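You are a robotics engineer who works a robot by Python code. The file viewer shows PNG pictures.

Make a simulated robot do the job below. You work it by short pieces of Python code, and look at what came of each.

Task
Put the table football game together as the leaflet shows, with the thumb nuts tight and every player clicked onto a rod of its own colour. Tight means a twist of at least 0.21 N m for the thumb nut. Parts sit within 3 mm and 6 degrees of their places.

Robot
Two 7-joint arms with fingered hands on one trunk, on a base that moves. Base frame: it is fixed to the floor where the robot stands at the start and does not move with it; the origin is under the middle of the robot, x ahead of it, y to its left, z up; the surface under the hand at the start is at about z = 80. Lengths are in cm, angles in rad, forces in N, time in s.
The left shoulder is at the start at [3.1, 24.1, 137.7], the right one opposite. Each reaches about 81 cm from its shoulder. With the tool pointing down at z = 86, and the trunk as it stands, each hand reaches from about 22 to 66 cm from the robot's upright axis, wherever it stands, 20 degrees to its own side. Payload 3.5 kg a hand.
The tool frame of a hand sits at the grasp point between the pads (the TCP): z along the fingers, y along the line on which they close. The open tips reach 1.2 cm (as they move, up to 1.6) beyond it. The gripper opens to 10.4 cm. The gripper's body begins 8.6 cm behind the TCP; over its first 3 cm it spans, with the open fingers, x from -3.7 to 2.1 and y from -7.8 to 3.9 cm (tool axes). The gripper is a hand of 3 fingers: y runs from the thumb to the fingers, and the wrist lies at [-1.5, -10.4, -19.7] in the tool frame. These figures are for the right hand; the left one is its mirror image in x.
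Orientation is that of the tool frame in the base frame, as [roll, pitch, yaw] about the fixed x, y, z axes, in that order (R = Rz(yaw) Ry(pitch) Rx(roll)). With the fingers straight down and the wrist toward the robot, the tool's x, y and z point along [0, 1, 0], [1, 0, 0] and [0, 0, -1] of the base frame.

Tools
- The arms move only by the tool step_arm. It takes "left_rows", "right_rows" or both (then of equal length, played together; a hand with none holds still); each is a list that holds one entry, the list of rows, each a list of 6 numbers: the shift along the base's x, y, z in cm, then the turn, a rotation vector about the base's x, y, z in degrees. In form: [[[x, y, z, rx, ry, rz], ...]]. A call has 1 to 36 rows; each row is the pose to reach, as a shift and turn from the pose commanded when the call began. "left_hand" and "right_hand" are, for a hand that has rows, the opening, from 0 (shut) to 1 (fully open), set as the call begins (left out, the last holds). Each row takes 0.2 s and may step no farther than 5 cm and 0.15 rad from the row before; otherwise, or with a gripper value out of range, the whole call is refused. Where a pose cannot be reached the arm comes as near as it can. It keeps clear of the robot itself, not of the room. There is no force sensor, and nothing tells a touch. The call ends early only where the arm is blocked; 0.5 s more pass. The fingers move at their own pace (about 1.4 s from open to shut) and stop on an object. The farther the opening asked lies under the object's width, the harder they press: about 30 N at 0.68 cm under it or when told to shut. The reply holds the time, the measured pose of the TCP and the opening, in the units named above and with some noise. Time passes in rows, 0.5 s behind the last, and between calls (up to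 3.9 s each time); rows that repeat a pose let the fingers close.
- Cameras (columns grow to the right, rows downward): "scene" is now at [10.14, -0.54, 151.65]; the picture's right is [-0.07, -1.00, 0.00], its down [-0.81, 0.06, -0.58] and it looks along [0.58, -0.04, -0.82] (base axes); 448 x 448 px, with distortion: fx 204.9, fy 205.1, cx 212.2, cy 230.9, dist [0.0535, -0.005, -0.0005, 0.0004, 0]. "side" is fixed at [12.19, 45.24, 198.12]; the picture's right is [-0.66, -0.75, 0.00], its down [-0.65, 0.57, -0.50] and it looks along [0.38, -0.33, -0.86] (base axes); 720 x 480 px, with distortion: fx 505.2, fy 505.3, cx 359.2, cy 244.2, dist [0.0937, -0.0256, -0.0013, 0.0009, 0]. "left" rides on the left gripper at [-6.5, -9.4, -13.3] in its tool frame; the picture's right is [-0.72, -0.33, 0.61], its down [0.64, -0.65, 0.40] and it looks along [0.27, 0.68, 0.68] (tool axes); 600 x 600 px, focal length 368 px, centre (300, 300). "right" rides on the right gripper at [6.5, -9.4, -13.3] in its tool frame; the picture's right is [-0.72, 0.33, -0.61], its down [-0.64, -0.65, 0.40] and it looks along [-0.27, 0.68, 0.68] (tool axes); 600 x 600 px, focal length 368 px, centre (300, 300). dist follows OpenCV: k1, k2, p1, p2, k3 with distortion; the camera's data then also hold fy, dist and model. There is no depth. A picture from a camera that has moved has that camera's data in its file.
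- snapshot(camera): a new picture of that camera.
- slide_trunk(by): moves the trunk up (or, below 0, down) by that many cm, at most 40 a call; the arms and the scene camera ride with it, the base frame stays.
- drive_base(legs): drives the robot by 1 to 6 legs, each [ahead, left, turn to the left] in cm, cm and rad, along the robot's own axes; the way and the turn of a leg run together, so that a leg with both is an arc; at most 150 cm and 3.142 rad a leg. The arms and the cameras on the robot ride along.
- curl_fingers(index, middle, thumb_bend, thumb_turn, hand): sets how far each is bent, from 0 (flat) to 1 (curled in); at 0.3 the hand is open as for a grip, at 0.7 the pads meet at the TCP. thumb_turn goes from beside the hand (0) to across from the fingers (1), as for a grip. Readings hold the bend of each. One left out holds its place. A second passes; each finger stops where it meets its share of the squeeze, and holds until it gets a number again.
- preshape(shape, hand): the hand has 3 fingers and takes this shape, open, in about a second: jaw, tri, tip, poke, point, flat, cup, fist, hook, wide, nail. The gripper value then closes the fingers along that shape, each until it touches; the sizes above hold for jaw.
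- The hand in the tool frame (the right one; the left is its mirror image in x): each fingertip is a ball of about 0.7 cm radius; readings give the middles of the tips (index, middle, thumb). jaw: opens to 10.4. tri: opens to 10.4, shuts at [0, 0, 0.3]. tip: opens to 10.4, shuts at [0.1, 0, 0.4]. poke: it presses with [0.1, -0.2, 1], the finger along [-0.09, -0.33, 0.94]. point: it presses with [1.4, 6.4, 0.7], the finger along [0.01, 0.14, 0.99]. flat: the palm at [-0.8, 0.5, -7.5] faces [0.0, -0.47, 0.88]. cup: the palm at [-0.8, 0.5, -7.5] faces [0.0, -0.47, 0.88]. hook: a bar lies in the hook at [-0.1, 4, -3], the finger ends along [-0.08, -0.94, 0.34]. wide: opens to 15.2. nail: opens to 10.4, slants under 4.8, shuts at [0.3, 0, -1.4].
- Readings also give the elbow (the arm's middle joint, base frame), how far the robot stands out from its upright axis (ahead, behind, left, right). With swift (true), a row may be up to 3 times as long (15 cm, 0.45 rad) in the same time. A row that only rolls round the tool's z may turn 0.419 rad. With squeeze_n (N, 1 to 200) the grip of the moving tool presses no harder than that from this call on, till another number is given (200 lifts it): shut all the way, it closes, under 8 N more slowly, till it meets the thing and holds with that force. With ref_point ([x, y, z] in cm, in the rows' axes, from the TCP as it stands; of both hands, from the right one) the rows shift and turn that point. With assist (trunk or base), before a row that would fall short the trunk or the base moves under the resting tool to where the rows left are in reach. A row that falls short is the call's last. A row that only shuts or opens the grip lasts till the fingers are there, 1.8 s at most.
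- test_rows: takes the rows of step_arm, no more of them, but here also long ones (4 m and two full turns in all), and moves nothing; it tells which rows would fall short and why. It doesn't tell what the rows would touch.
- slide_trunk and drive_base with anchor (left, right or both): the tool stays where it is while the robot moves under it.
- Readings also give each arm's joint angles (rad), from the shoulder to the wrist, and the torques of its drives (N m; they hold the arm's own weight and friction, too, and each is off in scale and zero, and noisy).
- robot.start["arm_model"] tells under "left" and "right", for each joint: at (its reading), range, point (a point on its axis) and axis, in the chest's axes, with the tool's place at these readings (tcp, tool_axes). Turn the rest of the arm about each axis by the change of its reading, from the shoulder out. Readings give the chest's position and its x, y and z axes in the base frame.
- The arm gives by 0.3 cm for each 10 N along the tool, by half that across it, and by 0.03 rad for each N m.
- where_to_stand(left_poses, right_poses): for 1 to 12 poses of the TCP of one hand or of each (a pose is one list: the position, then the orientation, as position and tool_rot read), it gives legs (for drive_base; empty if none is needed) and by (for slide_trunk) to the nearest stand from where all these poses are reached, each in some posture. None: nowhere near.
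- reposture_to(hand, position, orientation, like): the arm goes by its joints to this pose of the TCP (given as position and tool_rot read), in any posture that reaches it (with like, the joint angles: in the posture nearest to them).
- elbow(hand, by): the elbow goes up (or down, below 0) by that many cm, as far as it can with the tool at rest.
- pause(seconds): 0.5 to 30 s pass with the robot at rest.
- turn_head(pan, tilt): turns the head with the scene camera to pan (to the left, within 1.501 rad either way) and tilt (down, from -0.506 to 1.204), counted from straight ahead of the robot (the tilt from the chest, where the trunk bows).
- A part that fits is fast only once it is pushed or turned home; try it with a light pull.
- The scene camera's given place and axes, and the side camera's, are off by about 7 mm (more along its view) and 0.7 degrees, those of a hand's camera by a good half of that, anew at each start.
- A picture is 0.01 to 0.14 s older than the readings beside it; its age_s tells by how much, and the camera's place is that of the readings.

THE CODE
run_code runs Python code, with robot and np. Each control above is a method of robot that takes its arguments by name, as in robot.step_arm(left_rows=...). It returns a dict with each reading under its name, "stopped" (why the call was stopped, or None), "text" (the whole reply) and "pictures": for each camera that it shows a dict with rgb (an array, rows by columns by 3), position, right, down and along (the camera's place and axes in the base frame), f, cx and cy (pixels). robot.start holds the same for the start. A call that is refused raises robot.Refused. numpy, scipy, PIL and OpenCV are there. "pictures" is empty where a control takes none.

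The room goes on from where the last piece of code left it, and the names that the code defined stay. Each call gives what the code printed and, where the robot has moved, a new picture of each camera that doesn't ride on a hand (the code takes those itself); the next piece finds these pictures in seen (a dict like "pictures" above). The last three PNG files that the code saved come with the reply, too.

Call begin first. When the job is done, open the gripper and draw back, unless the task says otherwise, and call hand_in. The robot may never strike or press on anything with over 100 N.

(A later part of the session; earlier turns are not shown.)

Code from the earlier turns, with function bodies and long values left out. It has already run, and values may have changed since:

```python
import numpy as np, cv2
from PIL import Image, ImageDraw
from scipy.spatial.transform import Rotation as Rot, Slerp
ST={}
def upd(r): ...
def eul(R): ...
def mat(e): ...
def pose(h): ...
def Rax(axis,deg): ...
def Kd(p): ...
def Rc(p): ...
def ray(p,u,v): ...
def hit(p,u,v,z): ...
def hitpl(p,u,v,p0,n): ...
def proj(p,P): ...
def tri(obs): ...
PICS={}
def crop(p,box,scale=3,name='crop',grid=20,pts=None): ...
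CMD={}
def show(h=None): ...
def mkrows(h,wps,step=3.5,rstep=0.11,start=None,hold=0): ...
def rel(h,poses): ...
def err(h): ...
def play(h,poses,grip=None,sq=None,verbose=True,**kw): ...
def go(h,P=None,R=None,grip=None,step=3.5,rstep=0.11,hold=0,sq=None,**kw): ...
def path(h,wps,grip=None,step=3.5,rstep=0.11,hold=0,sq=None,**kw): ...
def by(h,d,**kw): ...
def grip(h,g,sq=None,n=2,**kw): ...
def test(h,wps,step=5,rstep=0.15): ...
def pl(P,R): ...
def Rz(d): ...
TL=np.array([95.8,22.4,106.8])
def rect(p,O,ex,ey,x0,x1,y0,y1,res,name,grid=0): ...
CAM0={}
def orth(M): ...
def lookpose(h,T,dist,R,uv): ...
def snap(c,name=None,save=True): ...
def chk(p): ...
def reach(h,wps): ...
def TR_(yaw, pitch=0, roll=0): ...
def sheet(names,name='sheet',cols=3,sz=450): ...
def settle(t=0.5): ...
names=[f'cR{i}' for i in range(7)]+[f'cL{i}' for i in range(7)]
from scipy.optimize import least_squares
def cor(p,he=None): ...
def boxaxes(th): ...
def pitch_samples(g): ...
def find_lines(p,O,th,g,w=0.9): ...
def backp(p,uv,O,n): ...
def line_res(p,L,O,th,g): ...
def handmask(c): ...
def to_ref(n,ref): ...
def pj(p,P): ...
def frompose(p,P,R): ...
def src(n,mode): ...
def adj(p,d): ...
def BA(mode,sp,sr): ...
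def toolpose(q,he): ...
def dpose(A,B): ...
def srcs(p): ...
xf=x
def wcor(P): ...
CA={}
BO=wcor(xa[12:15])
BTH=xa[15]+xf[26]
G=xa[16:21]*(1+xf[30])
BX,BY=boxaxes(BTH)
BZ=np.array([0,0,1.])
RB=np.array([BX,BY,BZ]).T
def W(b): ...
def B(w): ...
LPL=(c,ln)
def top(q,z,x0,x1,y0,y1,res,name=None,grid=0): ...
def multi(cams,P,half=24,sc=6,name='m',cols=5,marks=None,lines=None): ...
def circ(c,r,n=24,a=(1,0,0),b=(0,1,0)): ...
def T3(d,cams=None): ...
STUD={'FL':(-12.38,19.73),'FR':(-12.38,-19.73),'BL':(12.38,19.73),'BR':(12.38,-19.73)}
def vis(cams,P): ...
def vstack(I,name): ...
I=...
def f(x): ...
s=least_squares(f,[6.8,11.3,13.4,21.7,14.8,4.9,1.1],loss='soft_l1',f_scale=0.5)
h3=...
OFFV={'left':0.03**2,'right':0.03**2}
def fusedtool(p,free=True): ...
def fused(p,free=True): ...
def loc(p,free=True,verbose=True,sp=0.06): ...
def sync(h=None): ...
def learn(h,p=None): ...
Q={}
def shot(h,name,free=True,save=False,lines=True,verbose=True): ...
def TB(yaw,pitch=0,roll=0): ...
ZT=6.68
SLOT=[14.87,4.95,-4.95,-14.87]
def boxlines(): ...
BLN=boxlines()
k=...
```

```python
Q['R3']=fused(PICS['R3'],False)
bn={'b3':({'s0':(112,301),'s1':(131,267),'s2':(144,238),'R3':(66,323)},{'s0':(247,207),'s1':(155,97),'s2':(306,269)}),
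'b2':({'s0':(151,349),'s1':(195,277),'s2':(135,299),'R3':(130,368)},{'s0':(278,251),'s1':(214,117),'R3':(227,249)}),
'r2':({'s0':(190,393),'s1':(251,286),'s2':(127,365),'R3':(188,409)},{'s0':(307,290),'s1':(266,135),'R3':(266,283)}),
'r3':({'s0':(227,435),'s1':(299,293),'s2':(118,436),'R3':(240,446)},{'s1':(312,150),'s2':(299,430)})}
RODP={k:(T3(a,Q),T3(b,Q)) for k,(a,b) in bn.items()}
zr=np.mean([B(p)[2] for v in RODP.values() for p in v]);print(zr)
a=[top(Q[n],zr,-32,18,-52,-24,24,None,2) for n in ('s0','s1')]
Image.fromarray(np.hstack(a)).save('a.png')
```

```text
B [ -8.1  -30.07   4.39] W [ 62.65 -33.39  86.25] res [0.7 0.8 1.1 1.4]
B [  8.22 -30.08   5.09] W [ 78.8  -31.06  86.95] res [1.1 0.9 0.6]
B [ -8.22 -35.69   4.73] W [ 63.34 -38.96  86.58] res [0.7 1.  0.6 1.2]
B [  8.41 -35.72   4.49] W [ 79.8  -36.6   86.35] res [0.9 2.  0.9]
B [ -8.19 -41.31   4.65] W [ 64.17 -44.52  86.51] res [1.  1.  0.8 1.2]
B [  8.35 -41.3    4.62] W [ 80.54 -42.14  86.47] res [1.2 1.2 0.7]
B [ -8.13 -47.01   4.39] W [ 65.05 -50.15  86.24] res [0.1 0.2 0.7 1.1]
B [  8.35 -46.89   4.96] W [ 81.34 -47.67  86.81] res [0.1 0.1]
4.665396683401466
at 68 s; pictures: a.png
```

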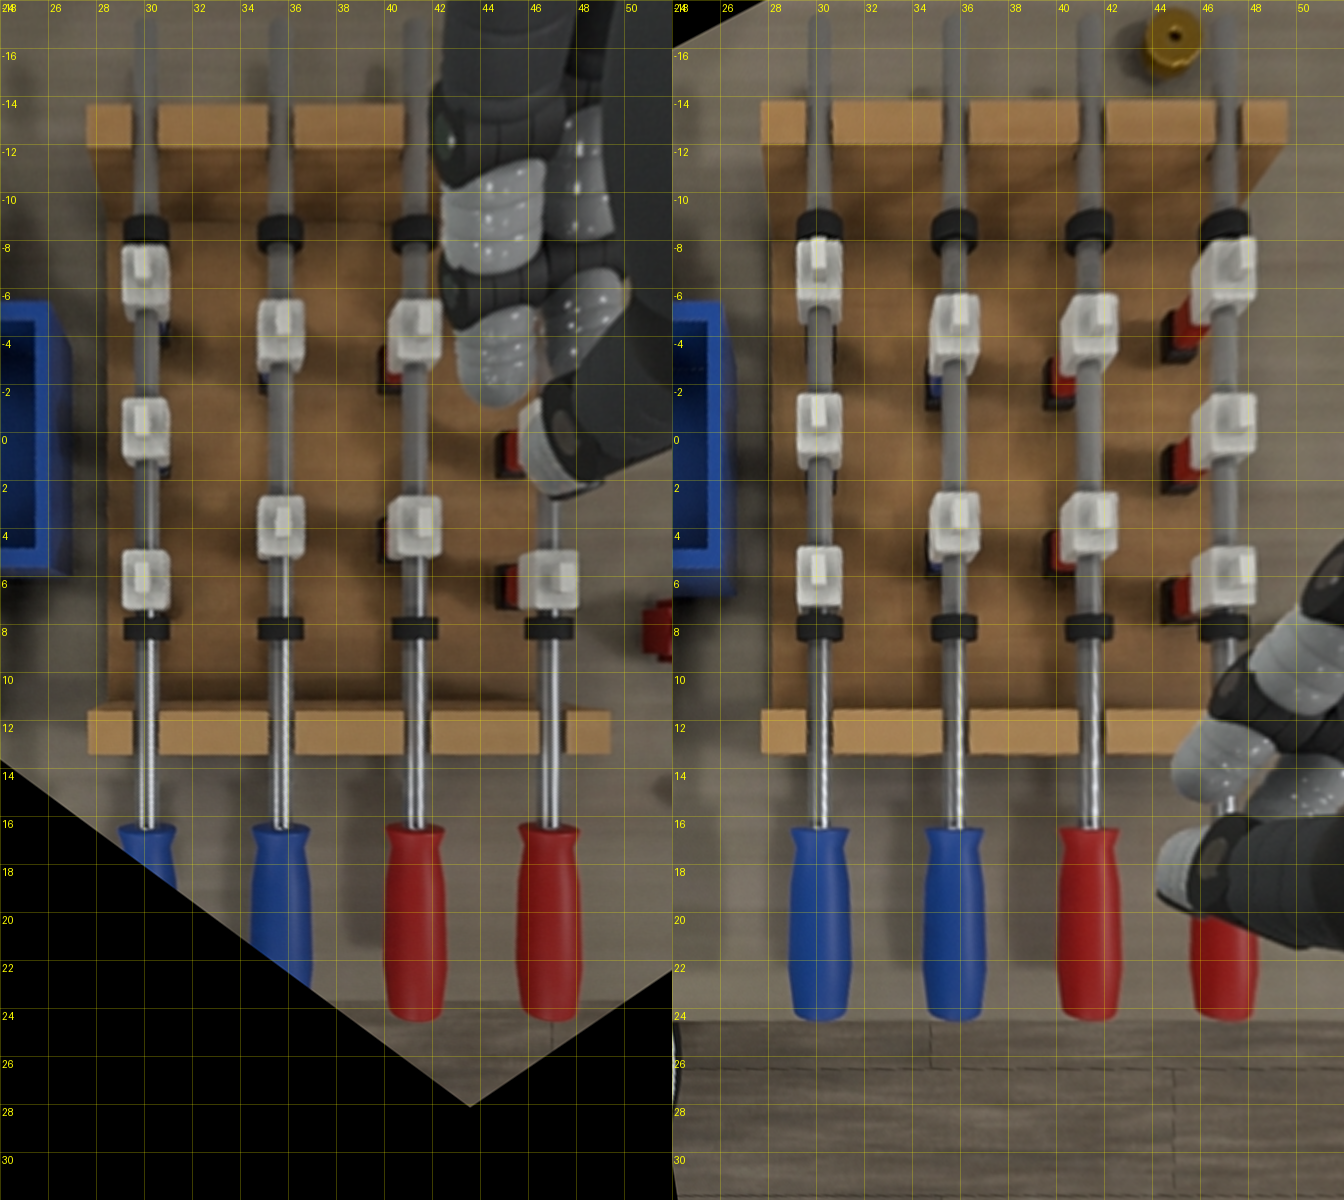

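```python
def camlook(h,T,along,dist,roll,uv=(300,300)):
    """tool pose such that T appears at pixel uv, seen along 'along'"""
    t,C=CAM0[h]; a=np.array(along,float);a/=np.linalg.norm(a)
    d=C.T@np.array([(uv[0]-300)/368.2,(uv[1]-300)/368.2,1]); d/=np.linalg.norm(d)
    R0=Rot.align_vectors([a,[0,0,-1]],[d,[0,0,1]],weights=[1e6,1])[0].as_matrix()
    R=Rax(a,roll)@R0
    return np.array(T)-R@(t+d*dist),R
go('right',[62,-30,108],TB(0))
go('right',[60,-6,106],TB(0),grip=0.2)
for roll in (-60,-40,-20,0,20,40):
    P,R=camlook('left',np.array([60,-6,109]),-BY,27,roll,(400,220))
    print(roll,P,R[:,2],reach('left',[(P,R)]))
```

```text
right at [ 61.95 -30.1  107.94] err [-0.05 -0.1  -0.06] [-0.  -0.3  0.1] w 0.41 q [ 0.86  1.61 -0.79  2.25  1.14 -1.05  0.78] t 70.8
right at [ 59.93  -5.99 105.84] err [-0.07  0.01 -0.16] [-0.1 -0.3  0.1] w 1.93 q [ 1.1   0.68 -1.05  2.32  0.68 -1.82  1.26] t 72.6
-60 [ 59.409   5.379 101.166] [-0.497 -0.794 -0.349] True
-40 [ 61.999   5.754 101.996] [-0.342 -0.772 -0.535] True
-20 [ 64.151   6.065 103.67 ] [-0.134 -0.742 -0.657] True
0 [ 65.607   6.276 105.988] [ 0.102 -0.708 -0.699] True
20 [ 66.191   6.36  108.668] [ 0.339 -0.674 -0.657] True
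40 [ 65.832   6.308 111.389] [ 0.547 -0.643 -0.535] True
at 73 s; pictures: scene, side
```

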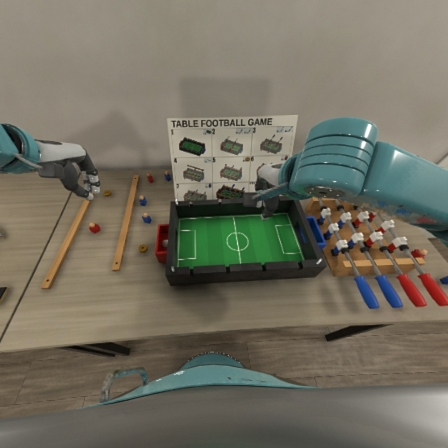

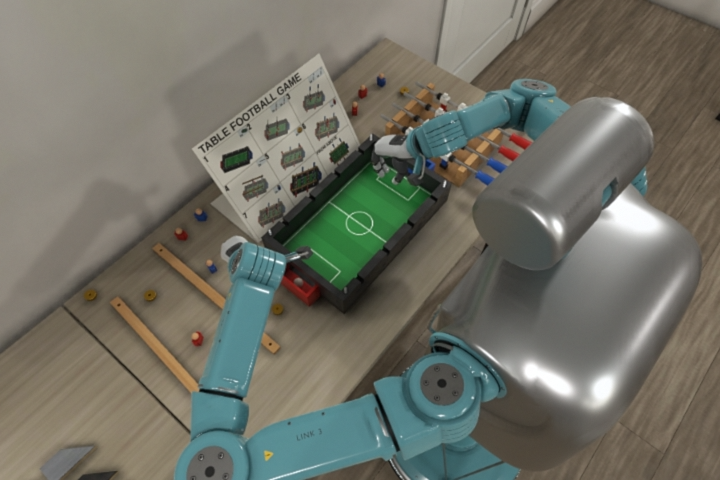

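```python
P,R=camlook('left',np.array([60,-6,109]),-BY,27,0,(400,220))
go('left',P,R,hold=1,grip=0.0)
tiles=[]
def toolview(q,h,x0=0,name=None,y=(-7,7),z=(-10,3),res=28):
    P,R=pose(h)
    return rect(q,P+R[:,0]*x0,-R[:,1],R[:,2],y[0],y[1],z[0],z[1],res,name,1)
for shp,gs in [('jaw',(0.09,0.22)),('tri',(0.22,)),('tip',(0.09,0.22)),('nail',(0.22,))]:
    r=upd(robot.preshape(shape=shp,hand='right'))
    for gg in gs:
        grip('right',gg,n=4,verbose=False); settle()
        print(shp,gg,ST['right_gripper_width'],ST['right_fingertips'],ST['right_bend'])
        q=shot('left',f'h_{shp}{gg}',lines=False); tiles.append(toolview(q,'right',0.5))
Image.fromarray(np.vstack([np.hstack(tiles[:3]),np.hstack(tiles[3:])])).save('a.png')
Image.fromarray(q['rgb']).save('b.png')
```

```text
left at [ 65.5    6.14 106.02] err [-0.11 -0.14  0.03] [-0.3 -0.1  0.1] w 0.0 q [ 0.98  0.45 -0.98  1.38  2.25 -0.83 -1.26] t 76.0
jaw 0.09 0.91 [[0.57, 1.13, 0.41], [-1.1, 1.16, 0.42], [0.03, -1.28, 0.31]] [0.67, 0.66, 0.67, 1.0]
jaw 0.22 2.14 [[0.64, 1.73, 0.44], [-1.14, 1.9, 0.38], [-0.06, -1.89, 0.33]] [0.61, 0.61, 0.62, 1.0]
tri 0.22 2.19 [[0.92, 1.8, 0.35], [-0.94, 1.84, 0.36], [0.04, -1.96, 0.35]] [0.61, 0.61, 0.61, 1.0]
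tip 0.09 0.85 [[0.09, 1.12, 0.39], [-0.82, -0.31, -4.68], [0.0, -1.24, 0.29]] [0.66, 0.93, 0.67, 1.0]
tip 0.22 2.09 [[0.02, 1.69, 0.43], [-0.82, -0.31, -4.68], [0.03, -1.86, 0.36]] [0.61, 0.93, 0.62, 1.0]
nail 0.22 2.31 [[0.16, 1.95, -1.41], [-0.82, -0.31, -4.68], [0.14, -1.82, -1.54]] [0.72, 0.93, 0.5, 1.0]
at 95 s; pictures: scene, side, a.png, b.png
```

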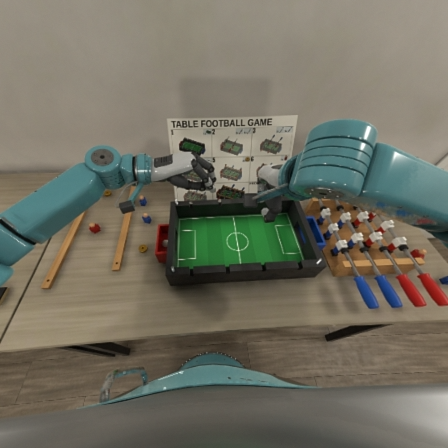

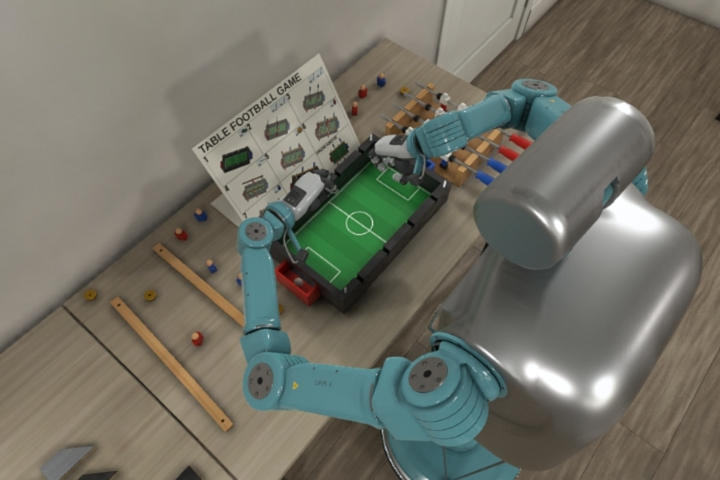

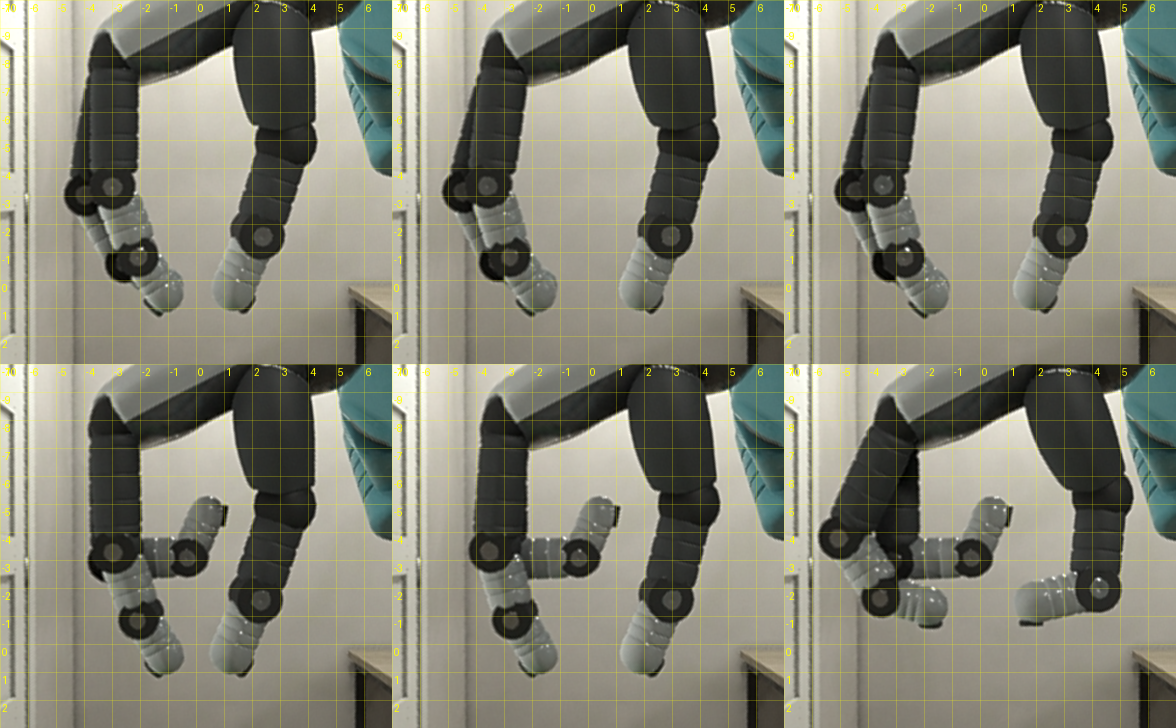

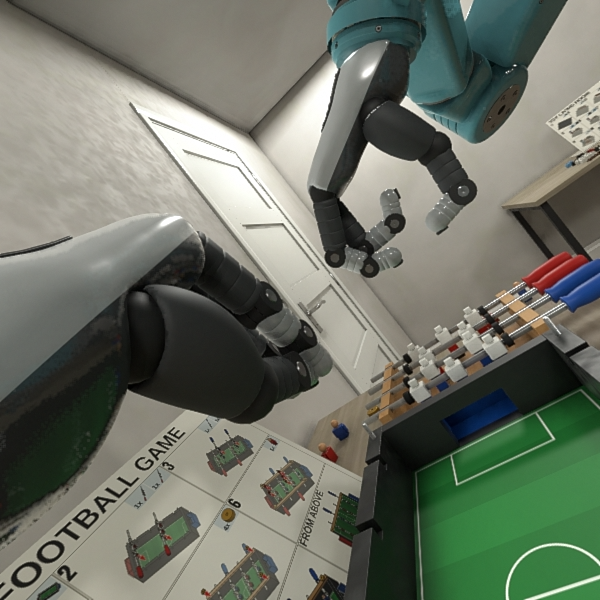

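```python
go('left',[58,30,108],TB(0),grip=0.3)
upd(robot.preshape(shape='tri',hand='right'))
go('right',W([-12.37,0,12]),TB(0),grip=0.42,hold=1)
q=shot('right','bx0')
go('right',W([-12.37,0,5.2]),TB(0),step=2,hold=1)
q=shot('right','bx1')
grip('right',0.0,sq=15,n=4)
print(ST['right_fingertips'],ST['right_joint torques'])
q=shot('right','bx2',free=False,save=True)
def boxfit(qs,O0=None,th0=None,w=0.9,verbose=True):
    """box pose from pictures whose camera pose is taken as known"""
    O=BO.copy() if O0 is None else np.array(O0); t=BTH if th0 is None else th0
    for it in range(3):
        Ls=[find_lines(q,O,t,G,w if it==0 else 0.5) for q in qs]
        f=lambda x:np.concatenate([line_res(q,L,np.r_[x[:2],BO[2]],x[2],G) for q,L in zip(qs,Ls)])
        s=least_squares(f,[O[0],O[1],t],loss='cauchy',f_scale=0.7);O=np.r_[s.x[:2],BO[2]];t=s.x[2]
    if verbose: print('box shift (box frame)',B(O).round(2),'turn',np.degrees(t-BTH).round(2),'n',len(s.fun),'med',np.median(abs(s.fun)).round(2))
    return O,t
boxfit([fused(PICS['bx2'],False)])
by('right',-0.6*BX,hold=2)
print(ST['right_fingertips'],ST['right_joint torques'])
p=snap('right','bx3');boxfit([fused(p,False)]);
```

```text
left at [ 58.    30.06 107.98] err [ 0.    0.06 -0.02] [-0.3  0.2 -0. ] w 3.08 q [ 1.52  1.02 -1.42  2.23  0.94 -1.41  1.23] t 98.9
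right at [53.99 -4.19 93.71] err [-0.13  0.04 -0.15] [-0.  -0.3  0.1] w 4.4 q [ 0.83  0.66 -1.33  2.33  0.26 -1.7   1.4 ] t 101.4
loc: n 106 med 0.14 shift [-0.02  0.02 -0.  ] [-0.2  1.9  0.5]
right at [54.11 -4.2  86.96] err [-0.01  0.03 -0.1 ] [-0.  -0.2  0.1] w 4.36 q [ 0.74  0.66 -1.42  2.17  0.11 -1.52  1.44] t 102.6
loc: n 83 med 0.17 shift [-0.06  0.05  0.03] [-0.8  1.3  0.5]
right at [54.18 -4.3  87.1 ] err [ 0.06 -0.07  0.05] [-0.1 -0.4 -0. ] w 1.59 q [ 0.74  0.66 -1.42  2.17  0.11 -1.52  1.44] t 104.8
[[0.92, 1.39, 0.57], [-0.75, 1.51, 0.35], [0.01, -1.66, 0.29]] [7.17, 0.65, 3.41, 3.7, -0.03, 0.13, 0.04]
loc: n 93 med 0.17 shift [-0.03  0.07 -0.02] [1.1 2.5 0.4]
box shift (box frame) [ 0.2 -0.1  0. ] turn -0.0 n 91 med 0.2
right at [54.1  -4.19 87.14] err [0.57 0.13 0.09] [ 0.1 -0.5 -0.3] w 1.58 q [ 0.74  0.66 -1.42  2.18  0.1  -1.53  1.44] t 105.5
[[0.96, 1.62, 0.47], [-0.78, 1.62, 0.42], [-0.04, -1.6, 0.21]] [4.16, -0.17, 1.11, 4.96, 1.35, 0.02, -0.07]
box shift (box frame) [0.17 0.01 0.  ] turn -0.0 n 90 med 0.13
at 106 s; pictures: scene, side, bx2.png, bx3.png
```

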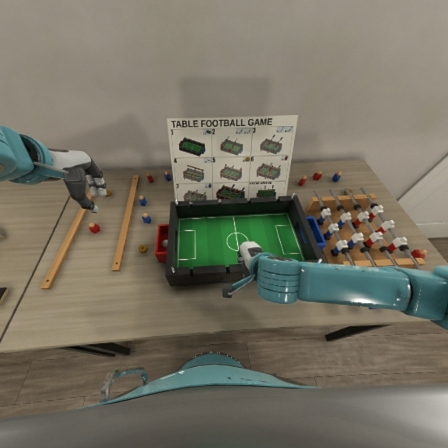

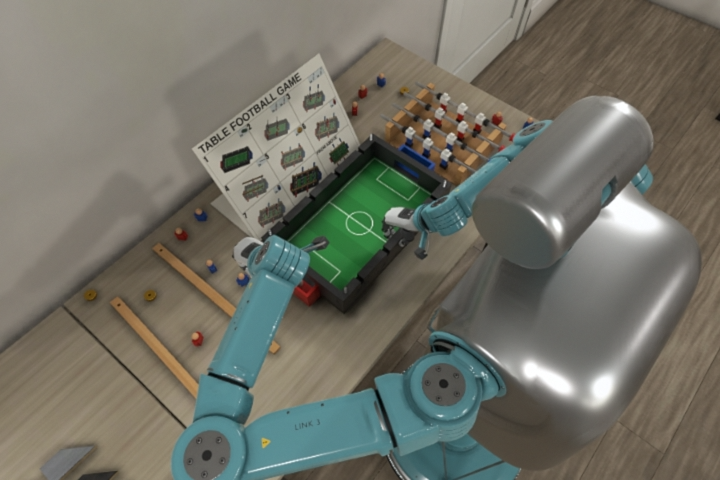

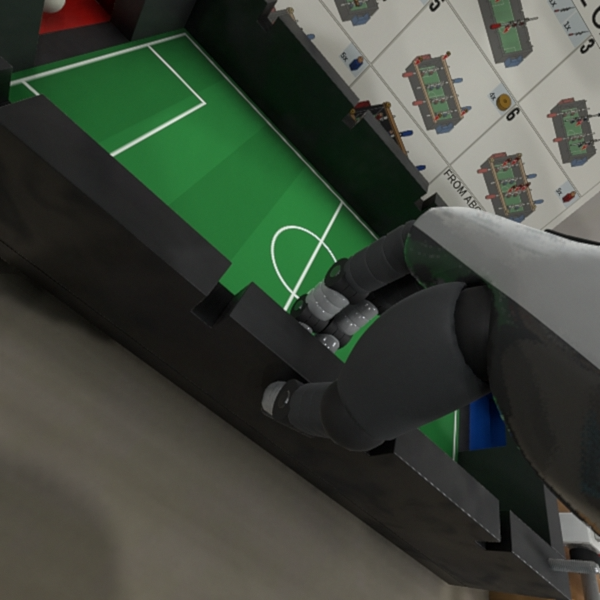

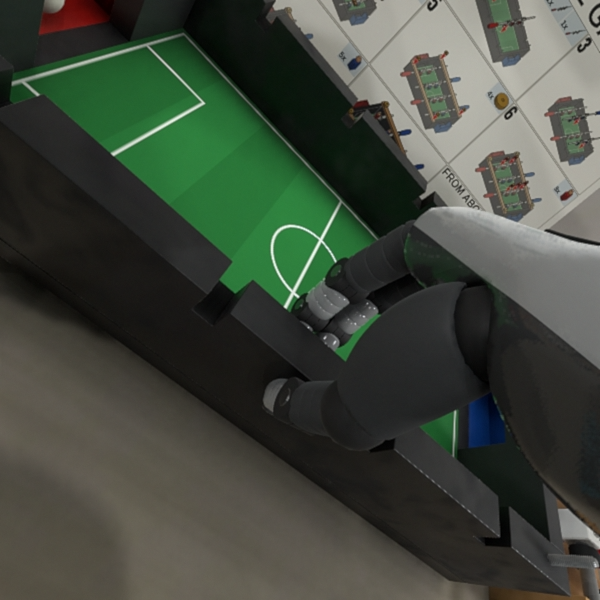

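```python
AM=robot.start['arm_model']
def fk(h,q=None,st=None):
    st=st or ST; q=np.array(st[h+'_joint angles'] if q is None else q); m=AM[h]
    R=np.eye(3);t=np.zeros(3);pts=[];axs=[]
    for i in range(7):
        a=np.array(m['axis'][i]);a=a/np.linalg.norm(a);p=np.array(m['point'][i])
        pts.append(R@p+t);axs.append(R@a)
        Ri=Rot.from_rotvec(a*(q[i]-m['at'][i])).as_matrix()
        t=t+R@(p-Ri@p);R=R@Ri
    C=np.array(st['chest axes']).T;c=np.array(st['chest position'])
    P=C@(R@np.array(m['tcp'])+t)+c;Rt=C@R@np.array(m['tool_axes']).T
    return P,Rt,np.array(pts)@C.T+c,np.array(axs)@C.T
def jac(h,st=None):
    P,Rt,pts,axs=fk(h,st=st)
    return np.vstack([np.cross(axs,(P-pts)/100).T,axs.T])
def wrench(h,tau,tau0,st=None,full=False):
    """what the hand exerts on the world (N, N m), from the change of the torques"""
    J=jac(h,st);d=np.array(tau)-np.array(tau0);w=1/np.array([.15,.15,.08,.08,.05,.05,.03])
    if full: return np.linalg.lstsq(J.T*w[:,None],d*w,rcond=None)[0]
    return np.linalg.lstsq(J[:3].T*w[:,None],d*w,rcond=None)[0]
print(fk('right')[0],ST['right_position'])
t0=PICS['bx1']['state']['right_joint torques']
for n in ('bx2','bx3'):
    t=PICS[n]['state']['right_joint torques'];print(t0,t,wrench('right',t,t0),wrench('right',t,t0,full=True))
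for i in range(4):
    settle();print(ST['right_joint torques'])
```

```text
[54.02  -4.168 87.088] [54.1, -4.19, 87.14]
[8.12, 1.66, 3.98, 3.29, -0.66, 0.19, 0.11] [7.17, 0.65, 3.41, 3.7, -0.03, 0.13, 0.04] [-2.487  0.012  0.067] [-1.485  2.611  0.638 -0.641  0.409 -0.25 ]
[8.12, 1.66, 3.98, 3.29, -0.66, 0.19, 0.11] [4.16, -0.17, 1.11, 4.96, 1.35, 0.02, -0.07] [-9.598 -0.862  0.11 ] [-8.572  2.445  0.68  -0.814  0.403 -0.32 ]
[4.59, 0.74, 1.3, 5.49, 1.56, -0.04, -0.06]
[4.2, -0.12, 1.05, 5.39, 1.52, 0.0, -0.05]
[3.98, 0.14, 1.09, 5.23, 1.49, 0.02, -0.06]
[4.19, 0.17, 0.96, 5.26, 1.52, 0.03, -0.04]
at 108 s; pictures: scene, side
```

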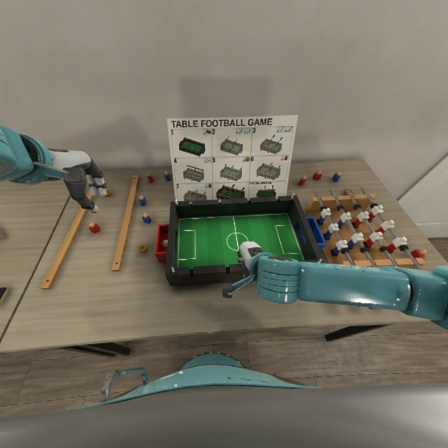

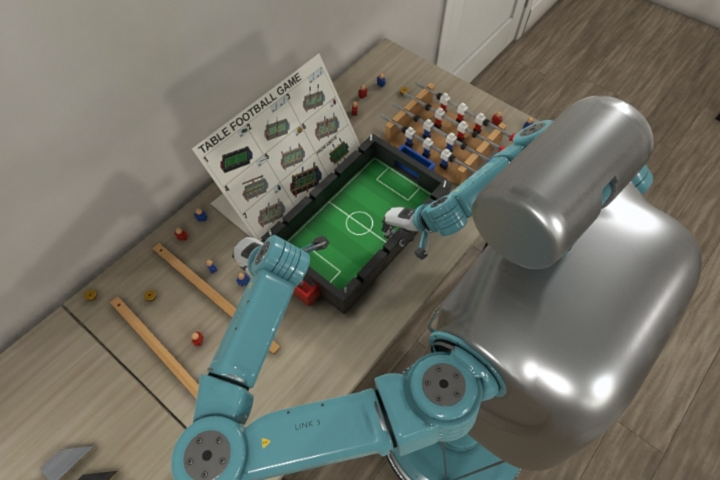

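```python
for i in range(4):
    by('right',-0.3*BX,hold=1,sq=30)
    F=wrench('right',ST['right_joint torques'],t0);print(F,ST['right_fingertips'])
    p=snap('right','bx4',False);O_,t_=boxfit([fused(p,False)])
    if np.linalg.norm(F)>23 or B(O_)[0]<-0.35: break
```

```text
right at [54.02 -4.21 87.1 ] err [0.79 0.15 0.05] [ 0.2 -0.6 -0. ] w 1.48 q [ 0.73  0.66 -1.42  2.19  0.09 -1.52  1.44] t 108.4
[-15.765  -4.062   3.482] [[0.35, 1.59, 0.47], [-0.68, 1.63, 0.4], [-0.08, -1.37, 0.19]]
box shift (box frame) [0.27 0.01 0.  ] turn 0.13 n 92 med 0.12
right at [53.51 -4.15 87.  ] err [ 0.58  0.25 -0.05] [ 0.1 -0.6  0.3] w 1.52 q [ 0.73  0.67 -1.42  2.2   0.08 -1.53  1.45] t 109.3
[-14.5    -4.522   3.775] [[0.32, 1.7, 0.5], [-1.01, 1.73, 0.36], [-0.15, -1.27, 0.18]]
box shift (box frame) [-0.29 -0.05  0.  ] turn 0.28 n 95 med 0.35
right at [53.6  -4.26 87.  ] err [ 0.97  0.19 -0.05] [ 0.1 -0.9 -0.2] w 1.46 q [ 0.72  0.67 -1.42  2.2   0.08 -1.54  1.45] t 109.8
[-18.855  -3.685   3.815] [[0.55, 1.67, 0.54], [-0.77, 1.76, 0.5], [0.08, -1.31, 0.18]]
box shift (box frame) [-0.2 -0.   0. ] turn 0.18 n 93 med 0.3
right at [53.24 -4.34 87.  ] err [ 0.9   0.15 -0.05] [ 0.1 -0.8 -0.2] w 1.45 q [ 0.72  0.67 -1.42  2.21  0.07 -1.54  1.46] t 110.4
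[-17.639  -2.82    2.674] [[0.55, 1.67, 0.54], [-0.77, 1.76, 0.5], [0.08, -1.31, 0.18]]
box shift (box frame) [-0.57 -0.02  0.  ] turn 0.11 n 91 med 0.26
at 110 s; pictures: scene, side
```

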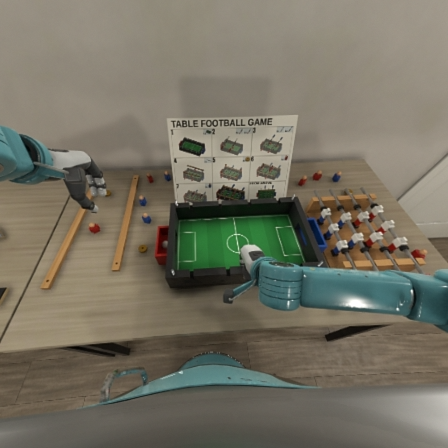

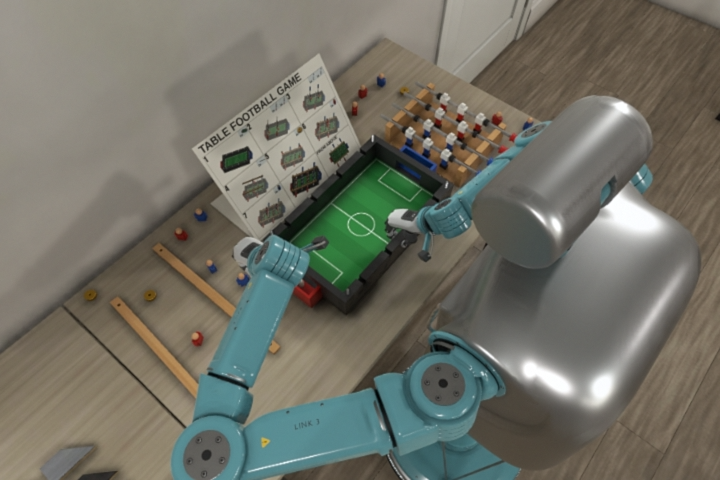

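```python
for i in range(3):
    by('right',-1.15*BX,step=0.3,hold=1)
    F=wrench('right',ST['right_joint torques'],t0);print(F)
    p=snap('right','bx4',False);O_,t_=boxfit([fused(p,False)],O_-1.15*BX,t_)
```

```text
right at [52.05 -4.6  87.09] err [0.85 0.06 0.04] [ 0.1 -0.8 -0.2] w 1.44 q [ 0.7   0.67 -1.44  2.24  0.04 -1.57  1.47] t 111.6
[-18.525  -3.17    2.855]
box shift (box frame) [-1.73 -0.04  0.  ] turn -0.04 n 89 med 0.28
right at [50.86 -4.64 86.96] err [ 0.8   0.18 -0.09] [ 0.  -0.6 -0.2] w 1.45 q [ 0.68  0.68 -1.45  2.27  0.02 -1.59  1.48] t 112.8
[-17.315  -2.368   2.074]
box shift (box frame) [-3.11  0.01  0.  ] turn -0.08 n 90 med 0.58
right at [49.72 -4.87 87.15] err [0.8  0.11 0.1 ] [ 0.2 -1.  -0.2] w 1.47 q [ 0.66  0.68 -1.46  2.3  -0.01 -1.61  1.49] t 114.1
[-19.393  -2.919   1.099]
box shift (box frame) [-3.82 -0.02  0.  ] turn -0.08 n 89 med 0.2
at 114 s; pictures: scene, side
```

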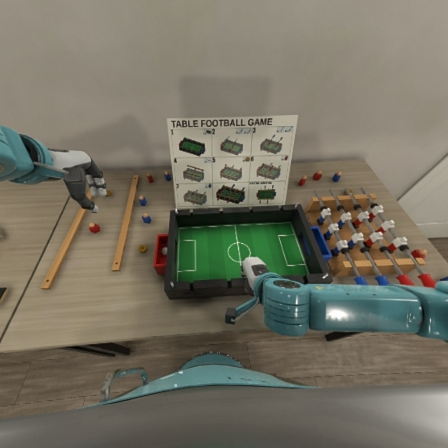

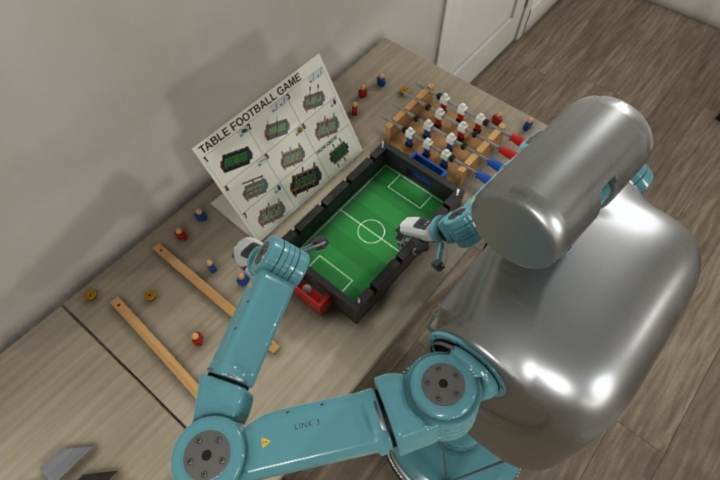

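```python
c,ln=LPL
if ln[0]>0: ln=-ln
lex=np.cross([0,0,1],ln); lex/=np.linalg.norm(lex); 
if lex[1]>0: lex=-lex
ley=np.cross(lex,ln); 
if ley[2]>0: ley=-ley
LO=TL-ln*((TL-c)@ln)
LRES=18
def lrect(q):
    a=rect(q,LO,lex,ley,-1,43,-1,32,LRES,None)
    qq=dict(q);qq['rgb']=handmask(q['cam']); m=rect(qq,LO,lex,ley,-1,43,-1,32,LRES,None)
    return cv2.GaussianBlur(cv2.cvtColor(a,cv2.COLOR_RGB2GRAY),(0,0),1.0),cv2.erode((m>200).astype(np.uint8),np.ones((9,9)))
LREF=[]
for n in ['L2','R1','L1','cL4','cR4']:
    Gm,M=lrect(CA[n]); Mk=cv2.erode(M,np.ones((25,25)));Mk[int((30 if n in('L2','R1','L1') else 23)*LRES):]=0;Mk[:int(2.5*LRES)]=0;Mk[:,:int(2.5*LRES)]=0;Mk[:,int(41.5*LRES):]=0
    for _,_,pp in LREF:
        for u,v in pp: cv2.circle(Mk,(int(u),int(v)),22,0,-1)
    pts=cv2.goodFeaturesToTrack(Gm,40,0.1,25,mask=Mk,blockSize=9).reshape(-1,2).round().astype(int)
    LREF.append((Gm,M,pts))
def leaf_obs(q,sr=10):
    Gm,M=lrect(q);out=[];hs=14
    for G0,_,pts in LREF:
        for u,v in pts:
            if not M[v,u] or v<hs+sr or u<hs+sr or u>Gm.shape[1]-hs-sr-1 or v>Gm.shape[0]-hs-sr-1: continue
            cc=cv2.matchTemplate(Gm[v-hs-sr:v+hs+sr+1,u-hs-sr:u+hs+sr+1],G0[v-hs:v+hs+1,u-hs:u+hs+1],cv2.TM_CCOEFF_NORMED)
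            iy,ix=np.unravel_index(cc.argmax(),cc.shape)
            if cc.max()<0.88 or iy in(0,2*sr) or ix in(0,2*sr): continue
            dx=0.5*(cc[iy,ix-1]-cc[iy,ix+1])/(cc[iy,ix-1]-2*cc[iy,ix]+cc[iy,ix+1]);dy=0.5*(cc[iy-1,ix]-cc[iy+1,ix])/(cc[iy-1,ix]-2*cc[iy,ix]+cc[iy+1,ix])
            P=LO+lex*((u+ix-sr+dx)/LRES-1)+ley*((v+iy-sr+dy)/LRES-1)
            out.append(np.r_[LO+lex*(u/LRES-1)+ley*(v/LRES-1),proj(q,P)[0]])
    return np.array(out).reshape(-1,5)
def boxloc(ps,O0,t0_,frees=None,verbose=True):
    """box pose in the world from pictures that show both pitch and leaflet"""
    q0=[fused(p,True if frees is None else frees) for p in ps];qs=q0;O=np.array(O0);t=t0_
    for it in range(2):
        Ls=[find_lines(q,O,t,G,0.9 if it==0 else 0.5) for q in qs];Fs=[leaf_obs(q) for q in qs]
        def f(x):
            out=[]
            for i in range(len(ps)):
                d=x[3+6*i:9+6*i];q=adj(q0[i],d)
                out+=[line_res(q,Ls[i],np.r_[x[:2],BO[2]],x[2],G)/0.3,(pj(q,Fs[i][:,:3])-Fs[i][:,3:]).ravel()/0.2,d[:3]/0.0015,d[3:]/0.06]
            return np.concatenate(out)
        s=least_squares(f,np.r_[O[:2],t,np.zeros(6*len(ps))],loss='cauchy',f_scale=2.0,x_scale='jac');O=np.r_[s.x[:2],BO[2]];t=s.x[2]
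        qs=[adj(q0[i],s.x[3+6*i:9+6*i]) for i in range(len(ps))]
    if verbose: print('box shift',B(O).round(2),'turn',np.degrees(t-BTH).round(2),'n',[len(L) for L in Ls],[len(F) for F in Fs],'med',np.median(abs(s.fun)).round(2))
    return O,t,qs
for n in ('bx0','bx1','bx2','bx3'): boxloc([PICS[n]],BO,BTH,n in('bx0','bx1'))
O_,t_,_=boxloc([PICS['bx4']],O_,t_,False)
# table height and leaflet bottom
for z in (-1.0,-1.3,-1.6): print(z,B(hit(CA['L1'],431,415,BO[2]+z)),B(hit(CA['L2'],410,504,BO[2]+z)))
```

```text
box shift [0.01 0.02 0.  ] turn -0.05 n [106] [80] med 0.28
box shift [0.01 0.02 0.  ] turn 0.02 n [87] [56] med 0.4
box shift [0.01 0.01 0.  ] turn -0.82 n [94] [56] med 3.38
box shift [0.02 0.02 0.  ] turn -0.02 n [91] [57] med 0.34
box shift [-4.04 -0.01  0.  ] turn -0.18 n [89] [68] med 0.33
-1.0 [16.841 21.146 -1.   ] [16.934 21.087 -1.   ]
-1.3 [16.96  21.173 -1.3  ] [17.035 21.171 -1.3  ]
-1.6 [17.08  21.201 -1.6  ] [17.135 21.255 -1.6  ]
at 114 s; pictures: none, as the robot has not moved
```

```python
by('right',-0.65*BX,step=0.15,hold=2)
p=snap('right','bx5',False);O_,t_,_=boxloc([p],O_-0.6*BX,t_,False)
by('right',0.8*BX,step=0.3,hold=1)
grip('right',0.42,n=3)
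p=snap('right','bx6',False);O_,t_,_=boxloc([p],O_,t_,True)
by('right',[0,0,9],hold=1)
p2=snap('right','bx7');O_,t_,_=boxloc([p,p2],O_,t_,True)
```

```text
right at [49.15 -5.11 87.21] err [ 0.87 -0.03  0.16] [ 0.2 -1.  -0.2] w 1.47 q [ 0.66  0.68 -1.48  2.31 -0.02 -1.63  1.5 ] t 115.5
box shift [-4.54 -0.02  0.  ] turn -0.26 n [80] [69] med 0.41
right at [49.34 -5.03 87.14] err [ 0.27 -0.07  0.09] [-0.2 -0.4 -0.4] w 1.37 q [ 0.67  0.68 -1.48  2.3  -0.   -1.62  1.5 ] t 116.6
right at [48.98 -4.9  86.97] err [-0.09  0.06 -0.08] [0.1 0.1 0. ] w 4.47 q [ 0.67  0.68 -1.48  2.31  0.   -1.62  1.5 ] t 118.4
box shift [-4.54 -0.02  0.  ] turn -0.29 n [86] [67] med 0.35
right at [49.15 -5.16 95.2 ] err [ 0.08 -0.2  -0.85] [0.1 0.1 0. ] w 4.46 q [ 0.77  0.66 -1.35  2.51  0.19 -1.86  1.45] t 119.4
box shift [-4.53 -0.01  0.  ] turn -0.3 n [85, 111] [67, 92] med 0.3
at 119 s; pictures: scene, side, bx7.png
```

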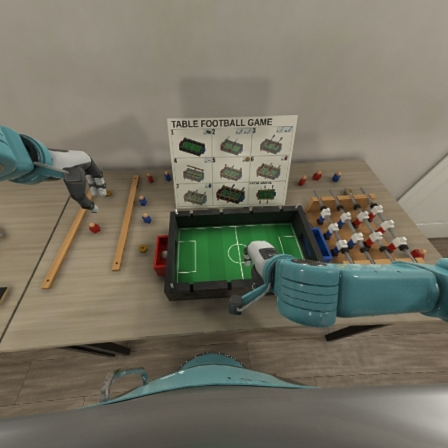

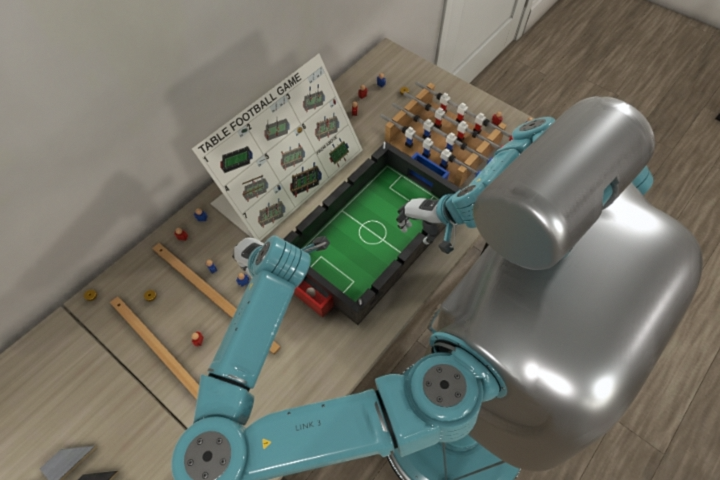

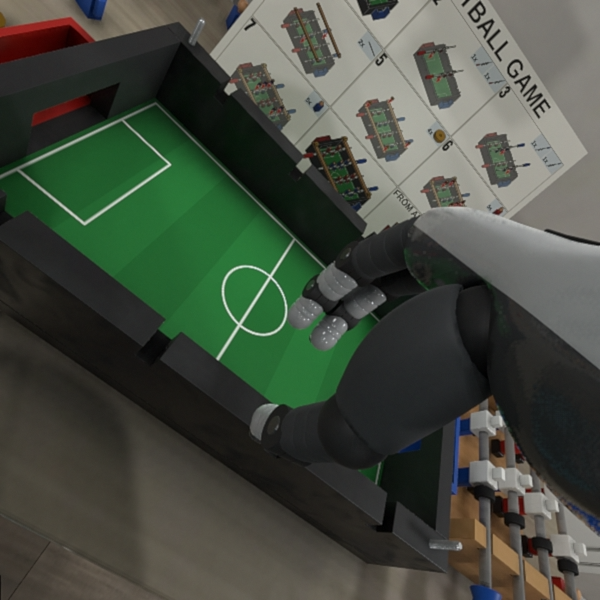

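```python
q=loc(PICS['bx1'])
a=rect(q,W([-13.42,0,0]),-BY,-BZ,-8,-2,-8,-4,100,None,0.5)
q=CA['cL4']; b=rect(q,W([11.31,0,0]),-BY,-BZ,2,8,-8,-4,100,None,0.5)
Image.fromarray(np.hstack([a,b])).save('a.png')
BO0,BTH0,RB0=BO.copy(),BTH,RB.copy()
def W0(b): return BO0+np.array(b,float)@RB0.T
def B0(w): return (np.array(w,float)-BO0)@RB0
def setbox(O,t):
    global BO,BTH,BX,BY,RB,BLN
    BO=np.array(O);BTH=t;BX,BY=boxaxes(t);RB=np.array([BX,BY,BZ]).T;BLN=boxlines()
setbox(O_,t_)
go('right',W([-6,-14,22]),TB(30))
for yaw in (90,-90):
    for nm,P in [('r2',W0([-3,-41.3,5])),('r3',W0([-3,-47,5])),('b3',W0([-3,-30,5])),('b2',W0([-3,-35.7,5])),('s1',W([-3,14.9,6.5])),('s2',W([3,4.9,6.5])),('s3',W([-3,-4.9,6.5])),('s4',W([3,-14.9,6.5]))]:
        t=test('right',[(P+[0,0,12],TB(yaw)),(P,TB(yaw))]);print(yaw,nm,t.split('\n')[0][:260])
```

```text
loc: n 83 med 0.17 shift [-0.06  0.05  0.03] [-0.8  1.3  0.5]
right at [49.23 -5.25 95.36] err [-8.64 12.57 -8.5 ] [ -0.    0.1 -29.2] w 4.46 q [ 0.78  0.67 -1.34  2.51  0.21 -1.85  1.44] t 119.7
90 r2 right hand would fall short: row 1 (row 1: joint 4 at its end (1 is at the shoulder); short by 3.1 cm and 0.105 rad; another posture of the arm reaches the last pose; with assist the robot looks for a place from which the rows are in reach)
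90 r3 right hand would fall short: row 1, 2 (row 1: joint 4 at its end (1 is at the shoulder); short by 4.4 cm and 0.14 rad; another posture of the arm reaches the last pose; with assist the robot looks for a place from which the rows are in reach)
90 b3 every row is in reach
90 b2 every row is in reach
90 s1 every row is in reach
90 s2 every row is in reach
90 s3 every row is in reach
90 s4 every row is in reach
-90 r2 every row is in reach
-90 r3 every row is in reach
-90 b3 right hand would fall short: row 13, 14, 15 (row 13: joint 6, 7 at its end (1 is at the shoulder); short by 1.1 cm and 0.157 rad; another posture of the arm reaches the last pose; with assist the robot looks for a place from which the rows are in reach)
-90 b2 every row is in reach
-90 s1 right hand would fall short: row 10, 11, 12, 13, 14, 15, 16, 17 (row 10: joint 2, 6, 7 at its end (1 is at the shoulder); short by 1.2 cm and 0.087 rad; no clear posture reaches the last pose from here; it does with the base 0.0 cm ahead and 10.0 to the left a
-90 s2 right hand would fall short: row 11, 12, 13, 14, 15, 16, 17 (row 11: joint 6, 7 at its end (1 is at the shoulder); short by 0.4 cm and 0.052 rad; the last pose is in reach with the trunk moved by -25.0 cm; with assist the robot looks for a place from which the
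-90 s3 right hand would fall short: row 9, 10, 11, 12, 13, 14, 15, 16, 17 (row 9: joint 6, 7 at its end (1 is at the shoulder); short by 0.8 cm and 0.175 rad; another posture of the arm reaches the last pose; with assist the robot looks for a place from which the row
-90 s4 right hand would fall short: row 11, 12, 13, 14, 15, 16, 17 (row 11: joint 6, 7 at its end (1 is at the shoulder); short by 0.5 cm and 0.175 rad; another posture of the arm reaches the last pose; with assist the robot looks for a place from which the rows are
at 120 s; pictures: scene, side, a.png
```

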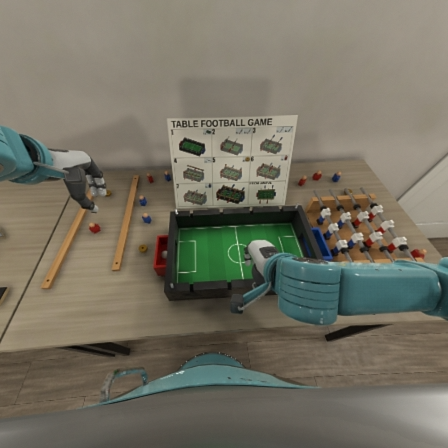

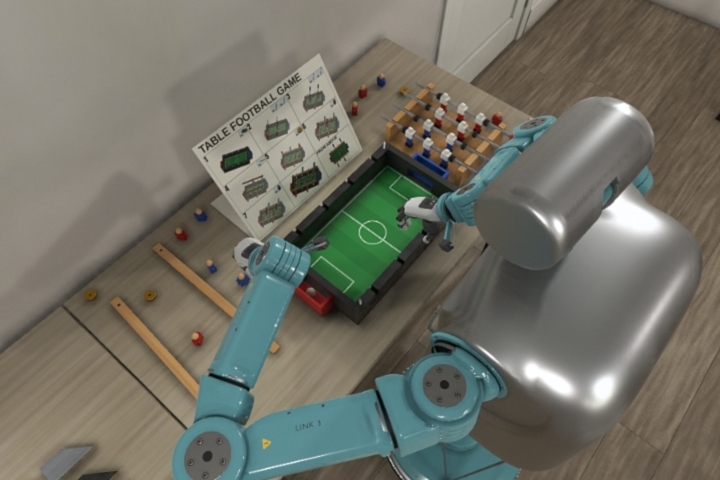

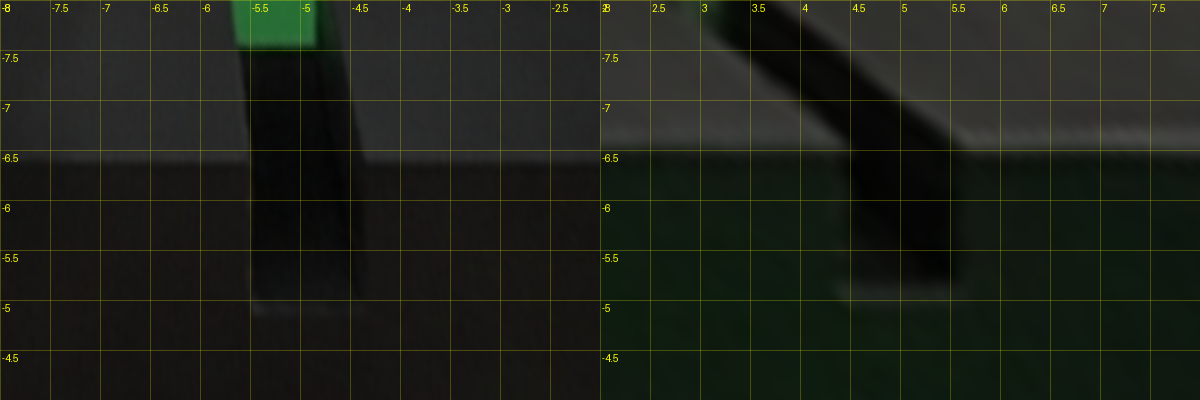

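```python
print(ST['text'][:600])
class Short(Exception): pass
def play(h,poses,grip=None,sq=None,verbose=True,tol=1.5,**kw):
    r=None
    for i in range(0,len(poses),36):
        ch=poses[i:i+36]
        a={h+'_rows':[rel(h,ch)]}
        if grip is not None and i==0: a[h+'_hand']=float(grip)
        if sq is not None: a['squeeze_n']=sq
        a.update(kw)
        r=upd(robot.step_arm(**a))
        CMD[h]=ch[-1]; e=err(h)
        extra=[l for l in r['text'].split('\n') if l.split(':')[0] not in KNOWN]
        if extra: print('NOTE',extra)
        if r['stopped'] or np.linalg.norm(e[0])>tol or np.linalg.norm(e[1])>8 or any('short' in l for l in extra):
            print('STOPPED',r['stopped'],'err',*e,'q',ST[h+'_joint angles']); sync(h); raise Short(h)
    if verbose:
        e=err(h); print(h,'B',B(ST[h+'_position']).round(2),'err',(e[0]@RB).round(2),(e[1]@RB).round(1),'w',ST[h+'_gripper_width'],'q',np.round(ST[h+'_joint angles'],2),'t',ST['time'])
    return r
KNOWN=set(robot.start.keys())
sync('right')
print(test('right',[(W([-8,-8,13]),TB(15)),(W([-12.37,-17.4,13]),TB(0)),(W([-12.37,-17.4,5.2]),TB(0))]))
```

```text
time: 119.7
left_position: [57.98, 30.02, 107.94]
left_tool_rot: [-3.138, 0.005, 1.712]
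left_gripper_width: 3.08
left_shape: jaw
left_bend: [0.58, 0.58, 0.59, 1.0]
left_fingertips: [[-0.58, 2.31, 0.27], [1.17, 2.34, 0.23], [0.01, -2.41, 0.28]]
left_joint angles: [1.522, 1.025, -1.419, 2.234, 0.948, -1.412, 1.23]
left_joint torques: [10.15, 0.06, 4.87, 0.97, -0.68, 0.15, 0.04]
left_elbow: [31.37, 53.06, 125.84]
right_position: [49.23, -5.25, 95.36]
right_tool_rot: [-3.14, 0.0, 1.724]
right_gripper_width: 4.46
right_shape: tri
right_bend: [0.53, 0.53, 0.52, 1.0]
right_fingertips: [[0.91, 2.82, 0
right hand would fall short: row 5 (row 5: joint 4 at its end (1 is at the shoulder); short by 3.6 cm and 0.087 rad; another posture of the arm reaches the last pose; with assist the robot looks for a place from which the rows are in reach)
right fingertips at the last pose, as now bent (base frame): [[54.9, -20.8, 86.8], [55.2, -22.6, 86.7], [49.3, -22.5, 86.8]]
at 120 s; pictures: scene, side
```

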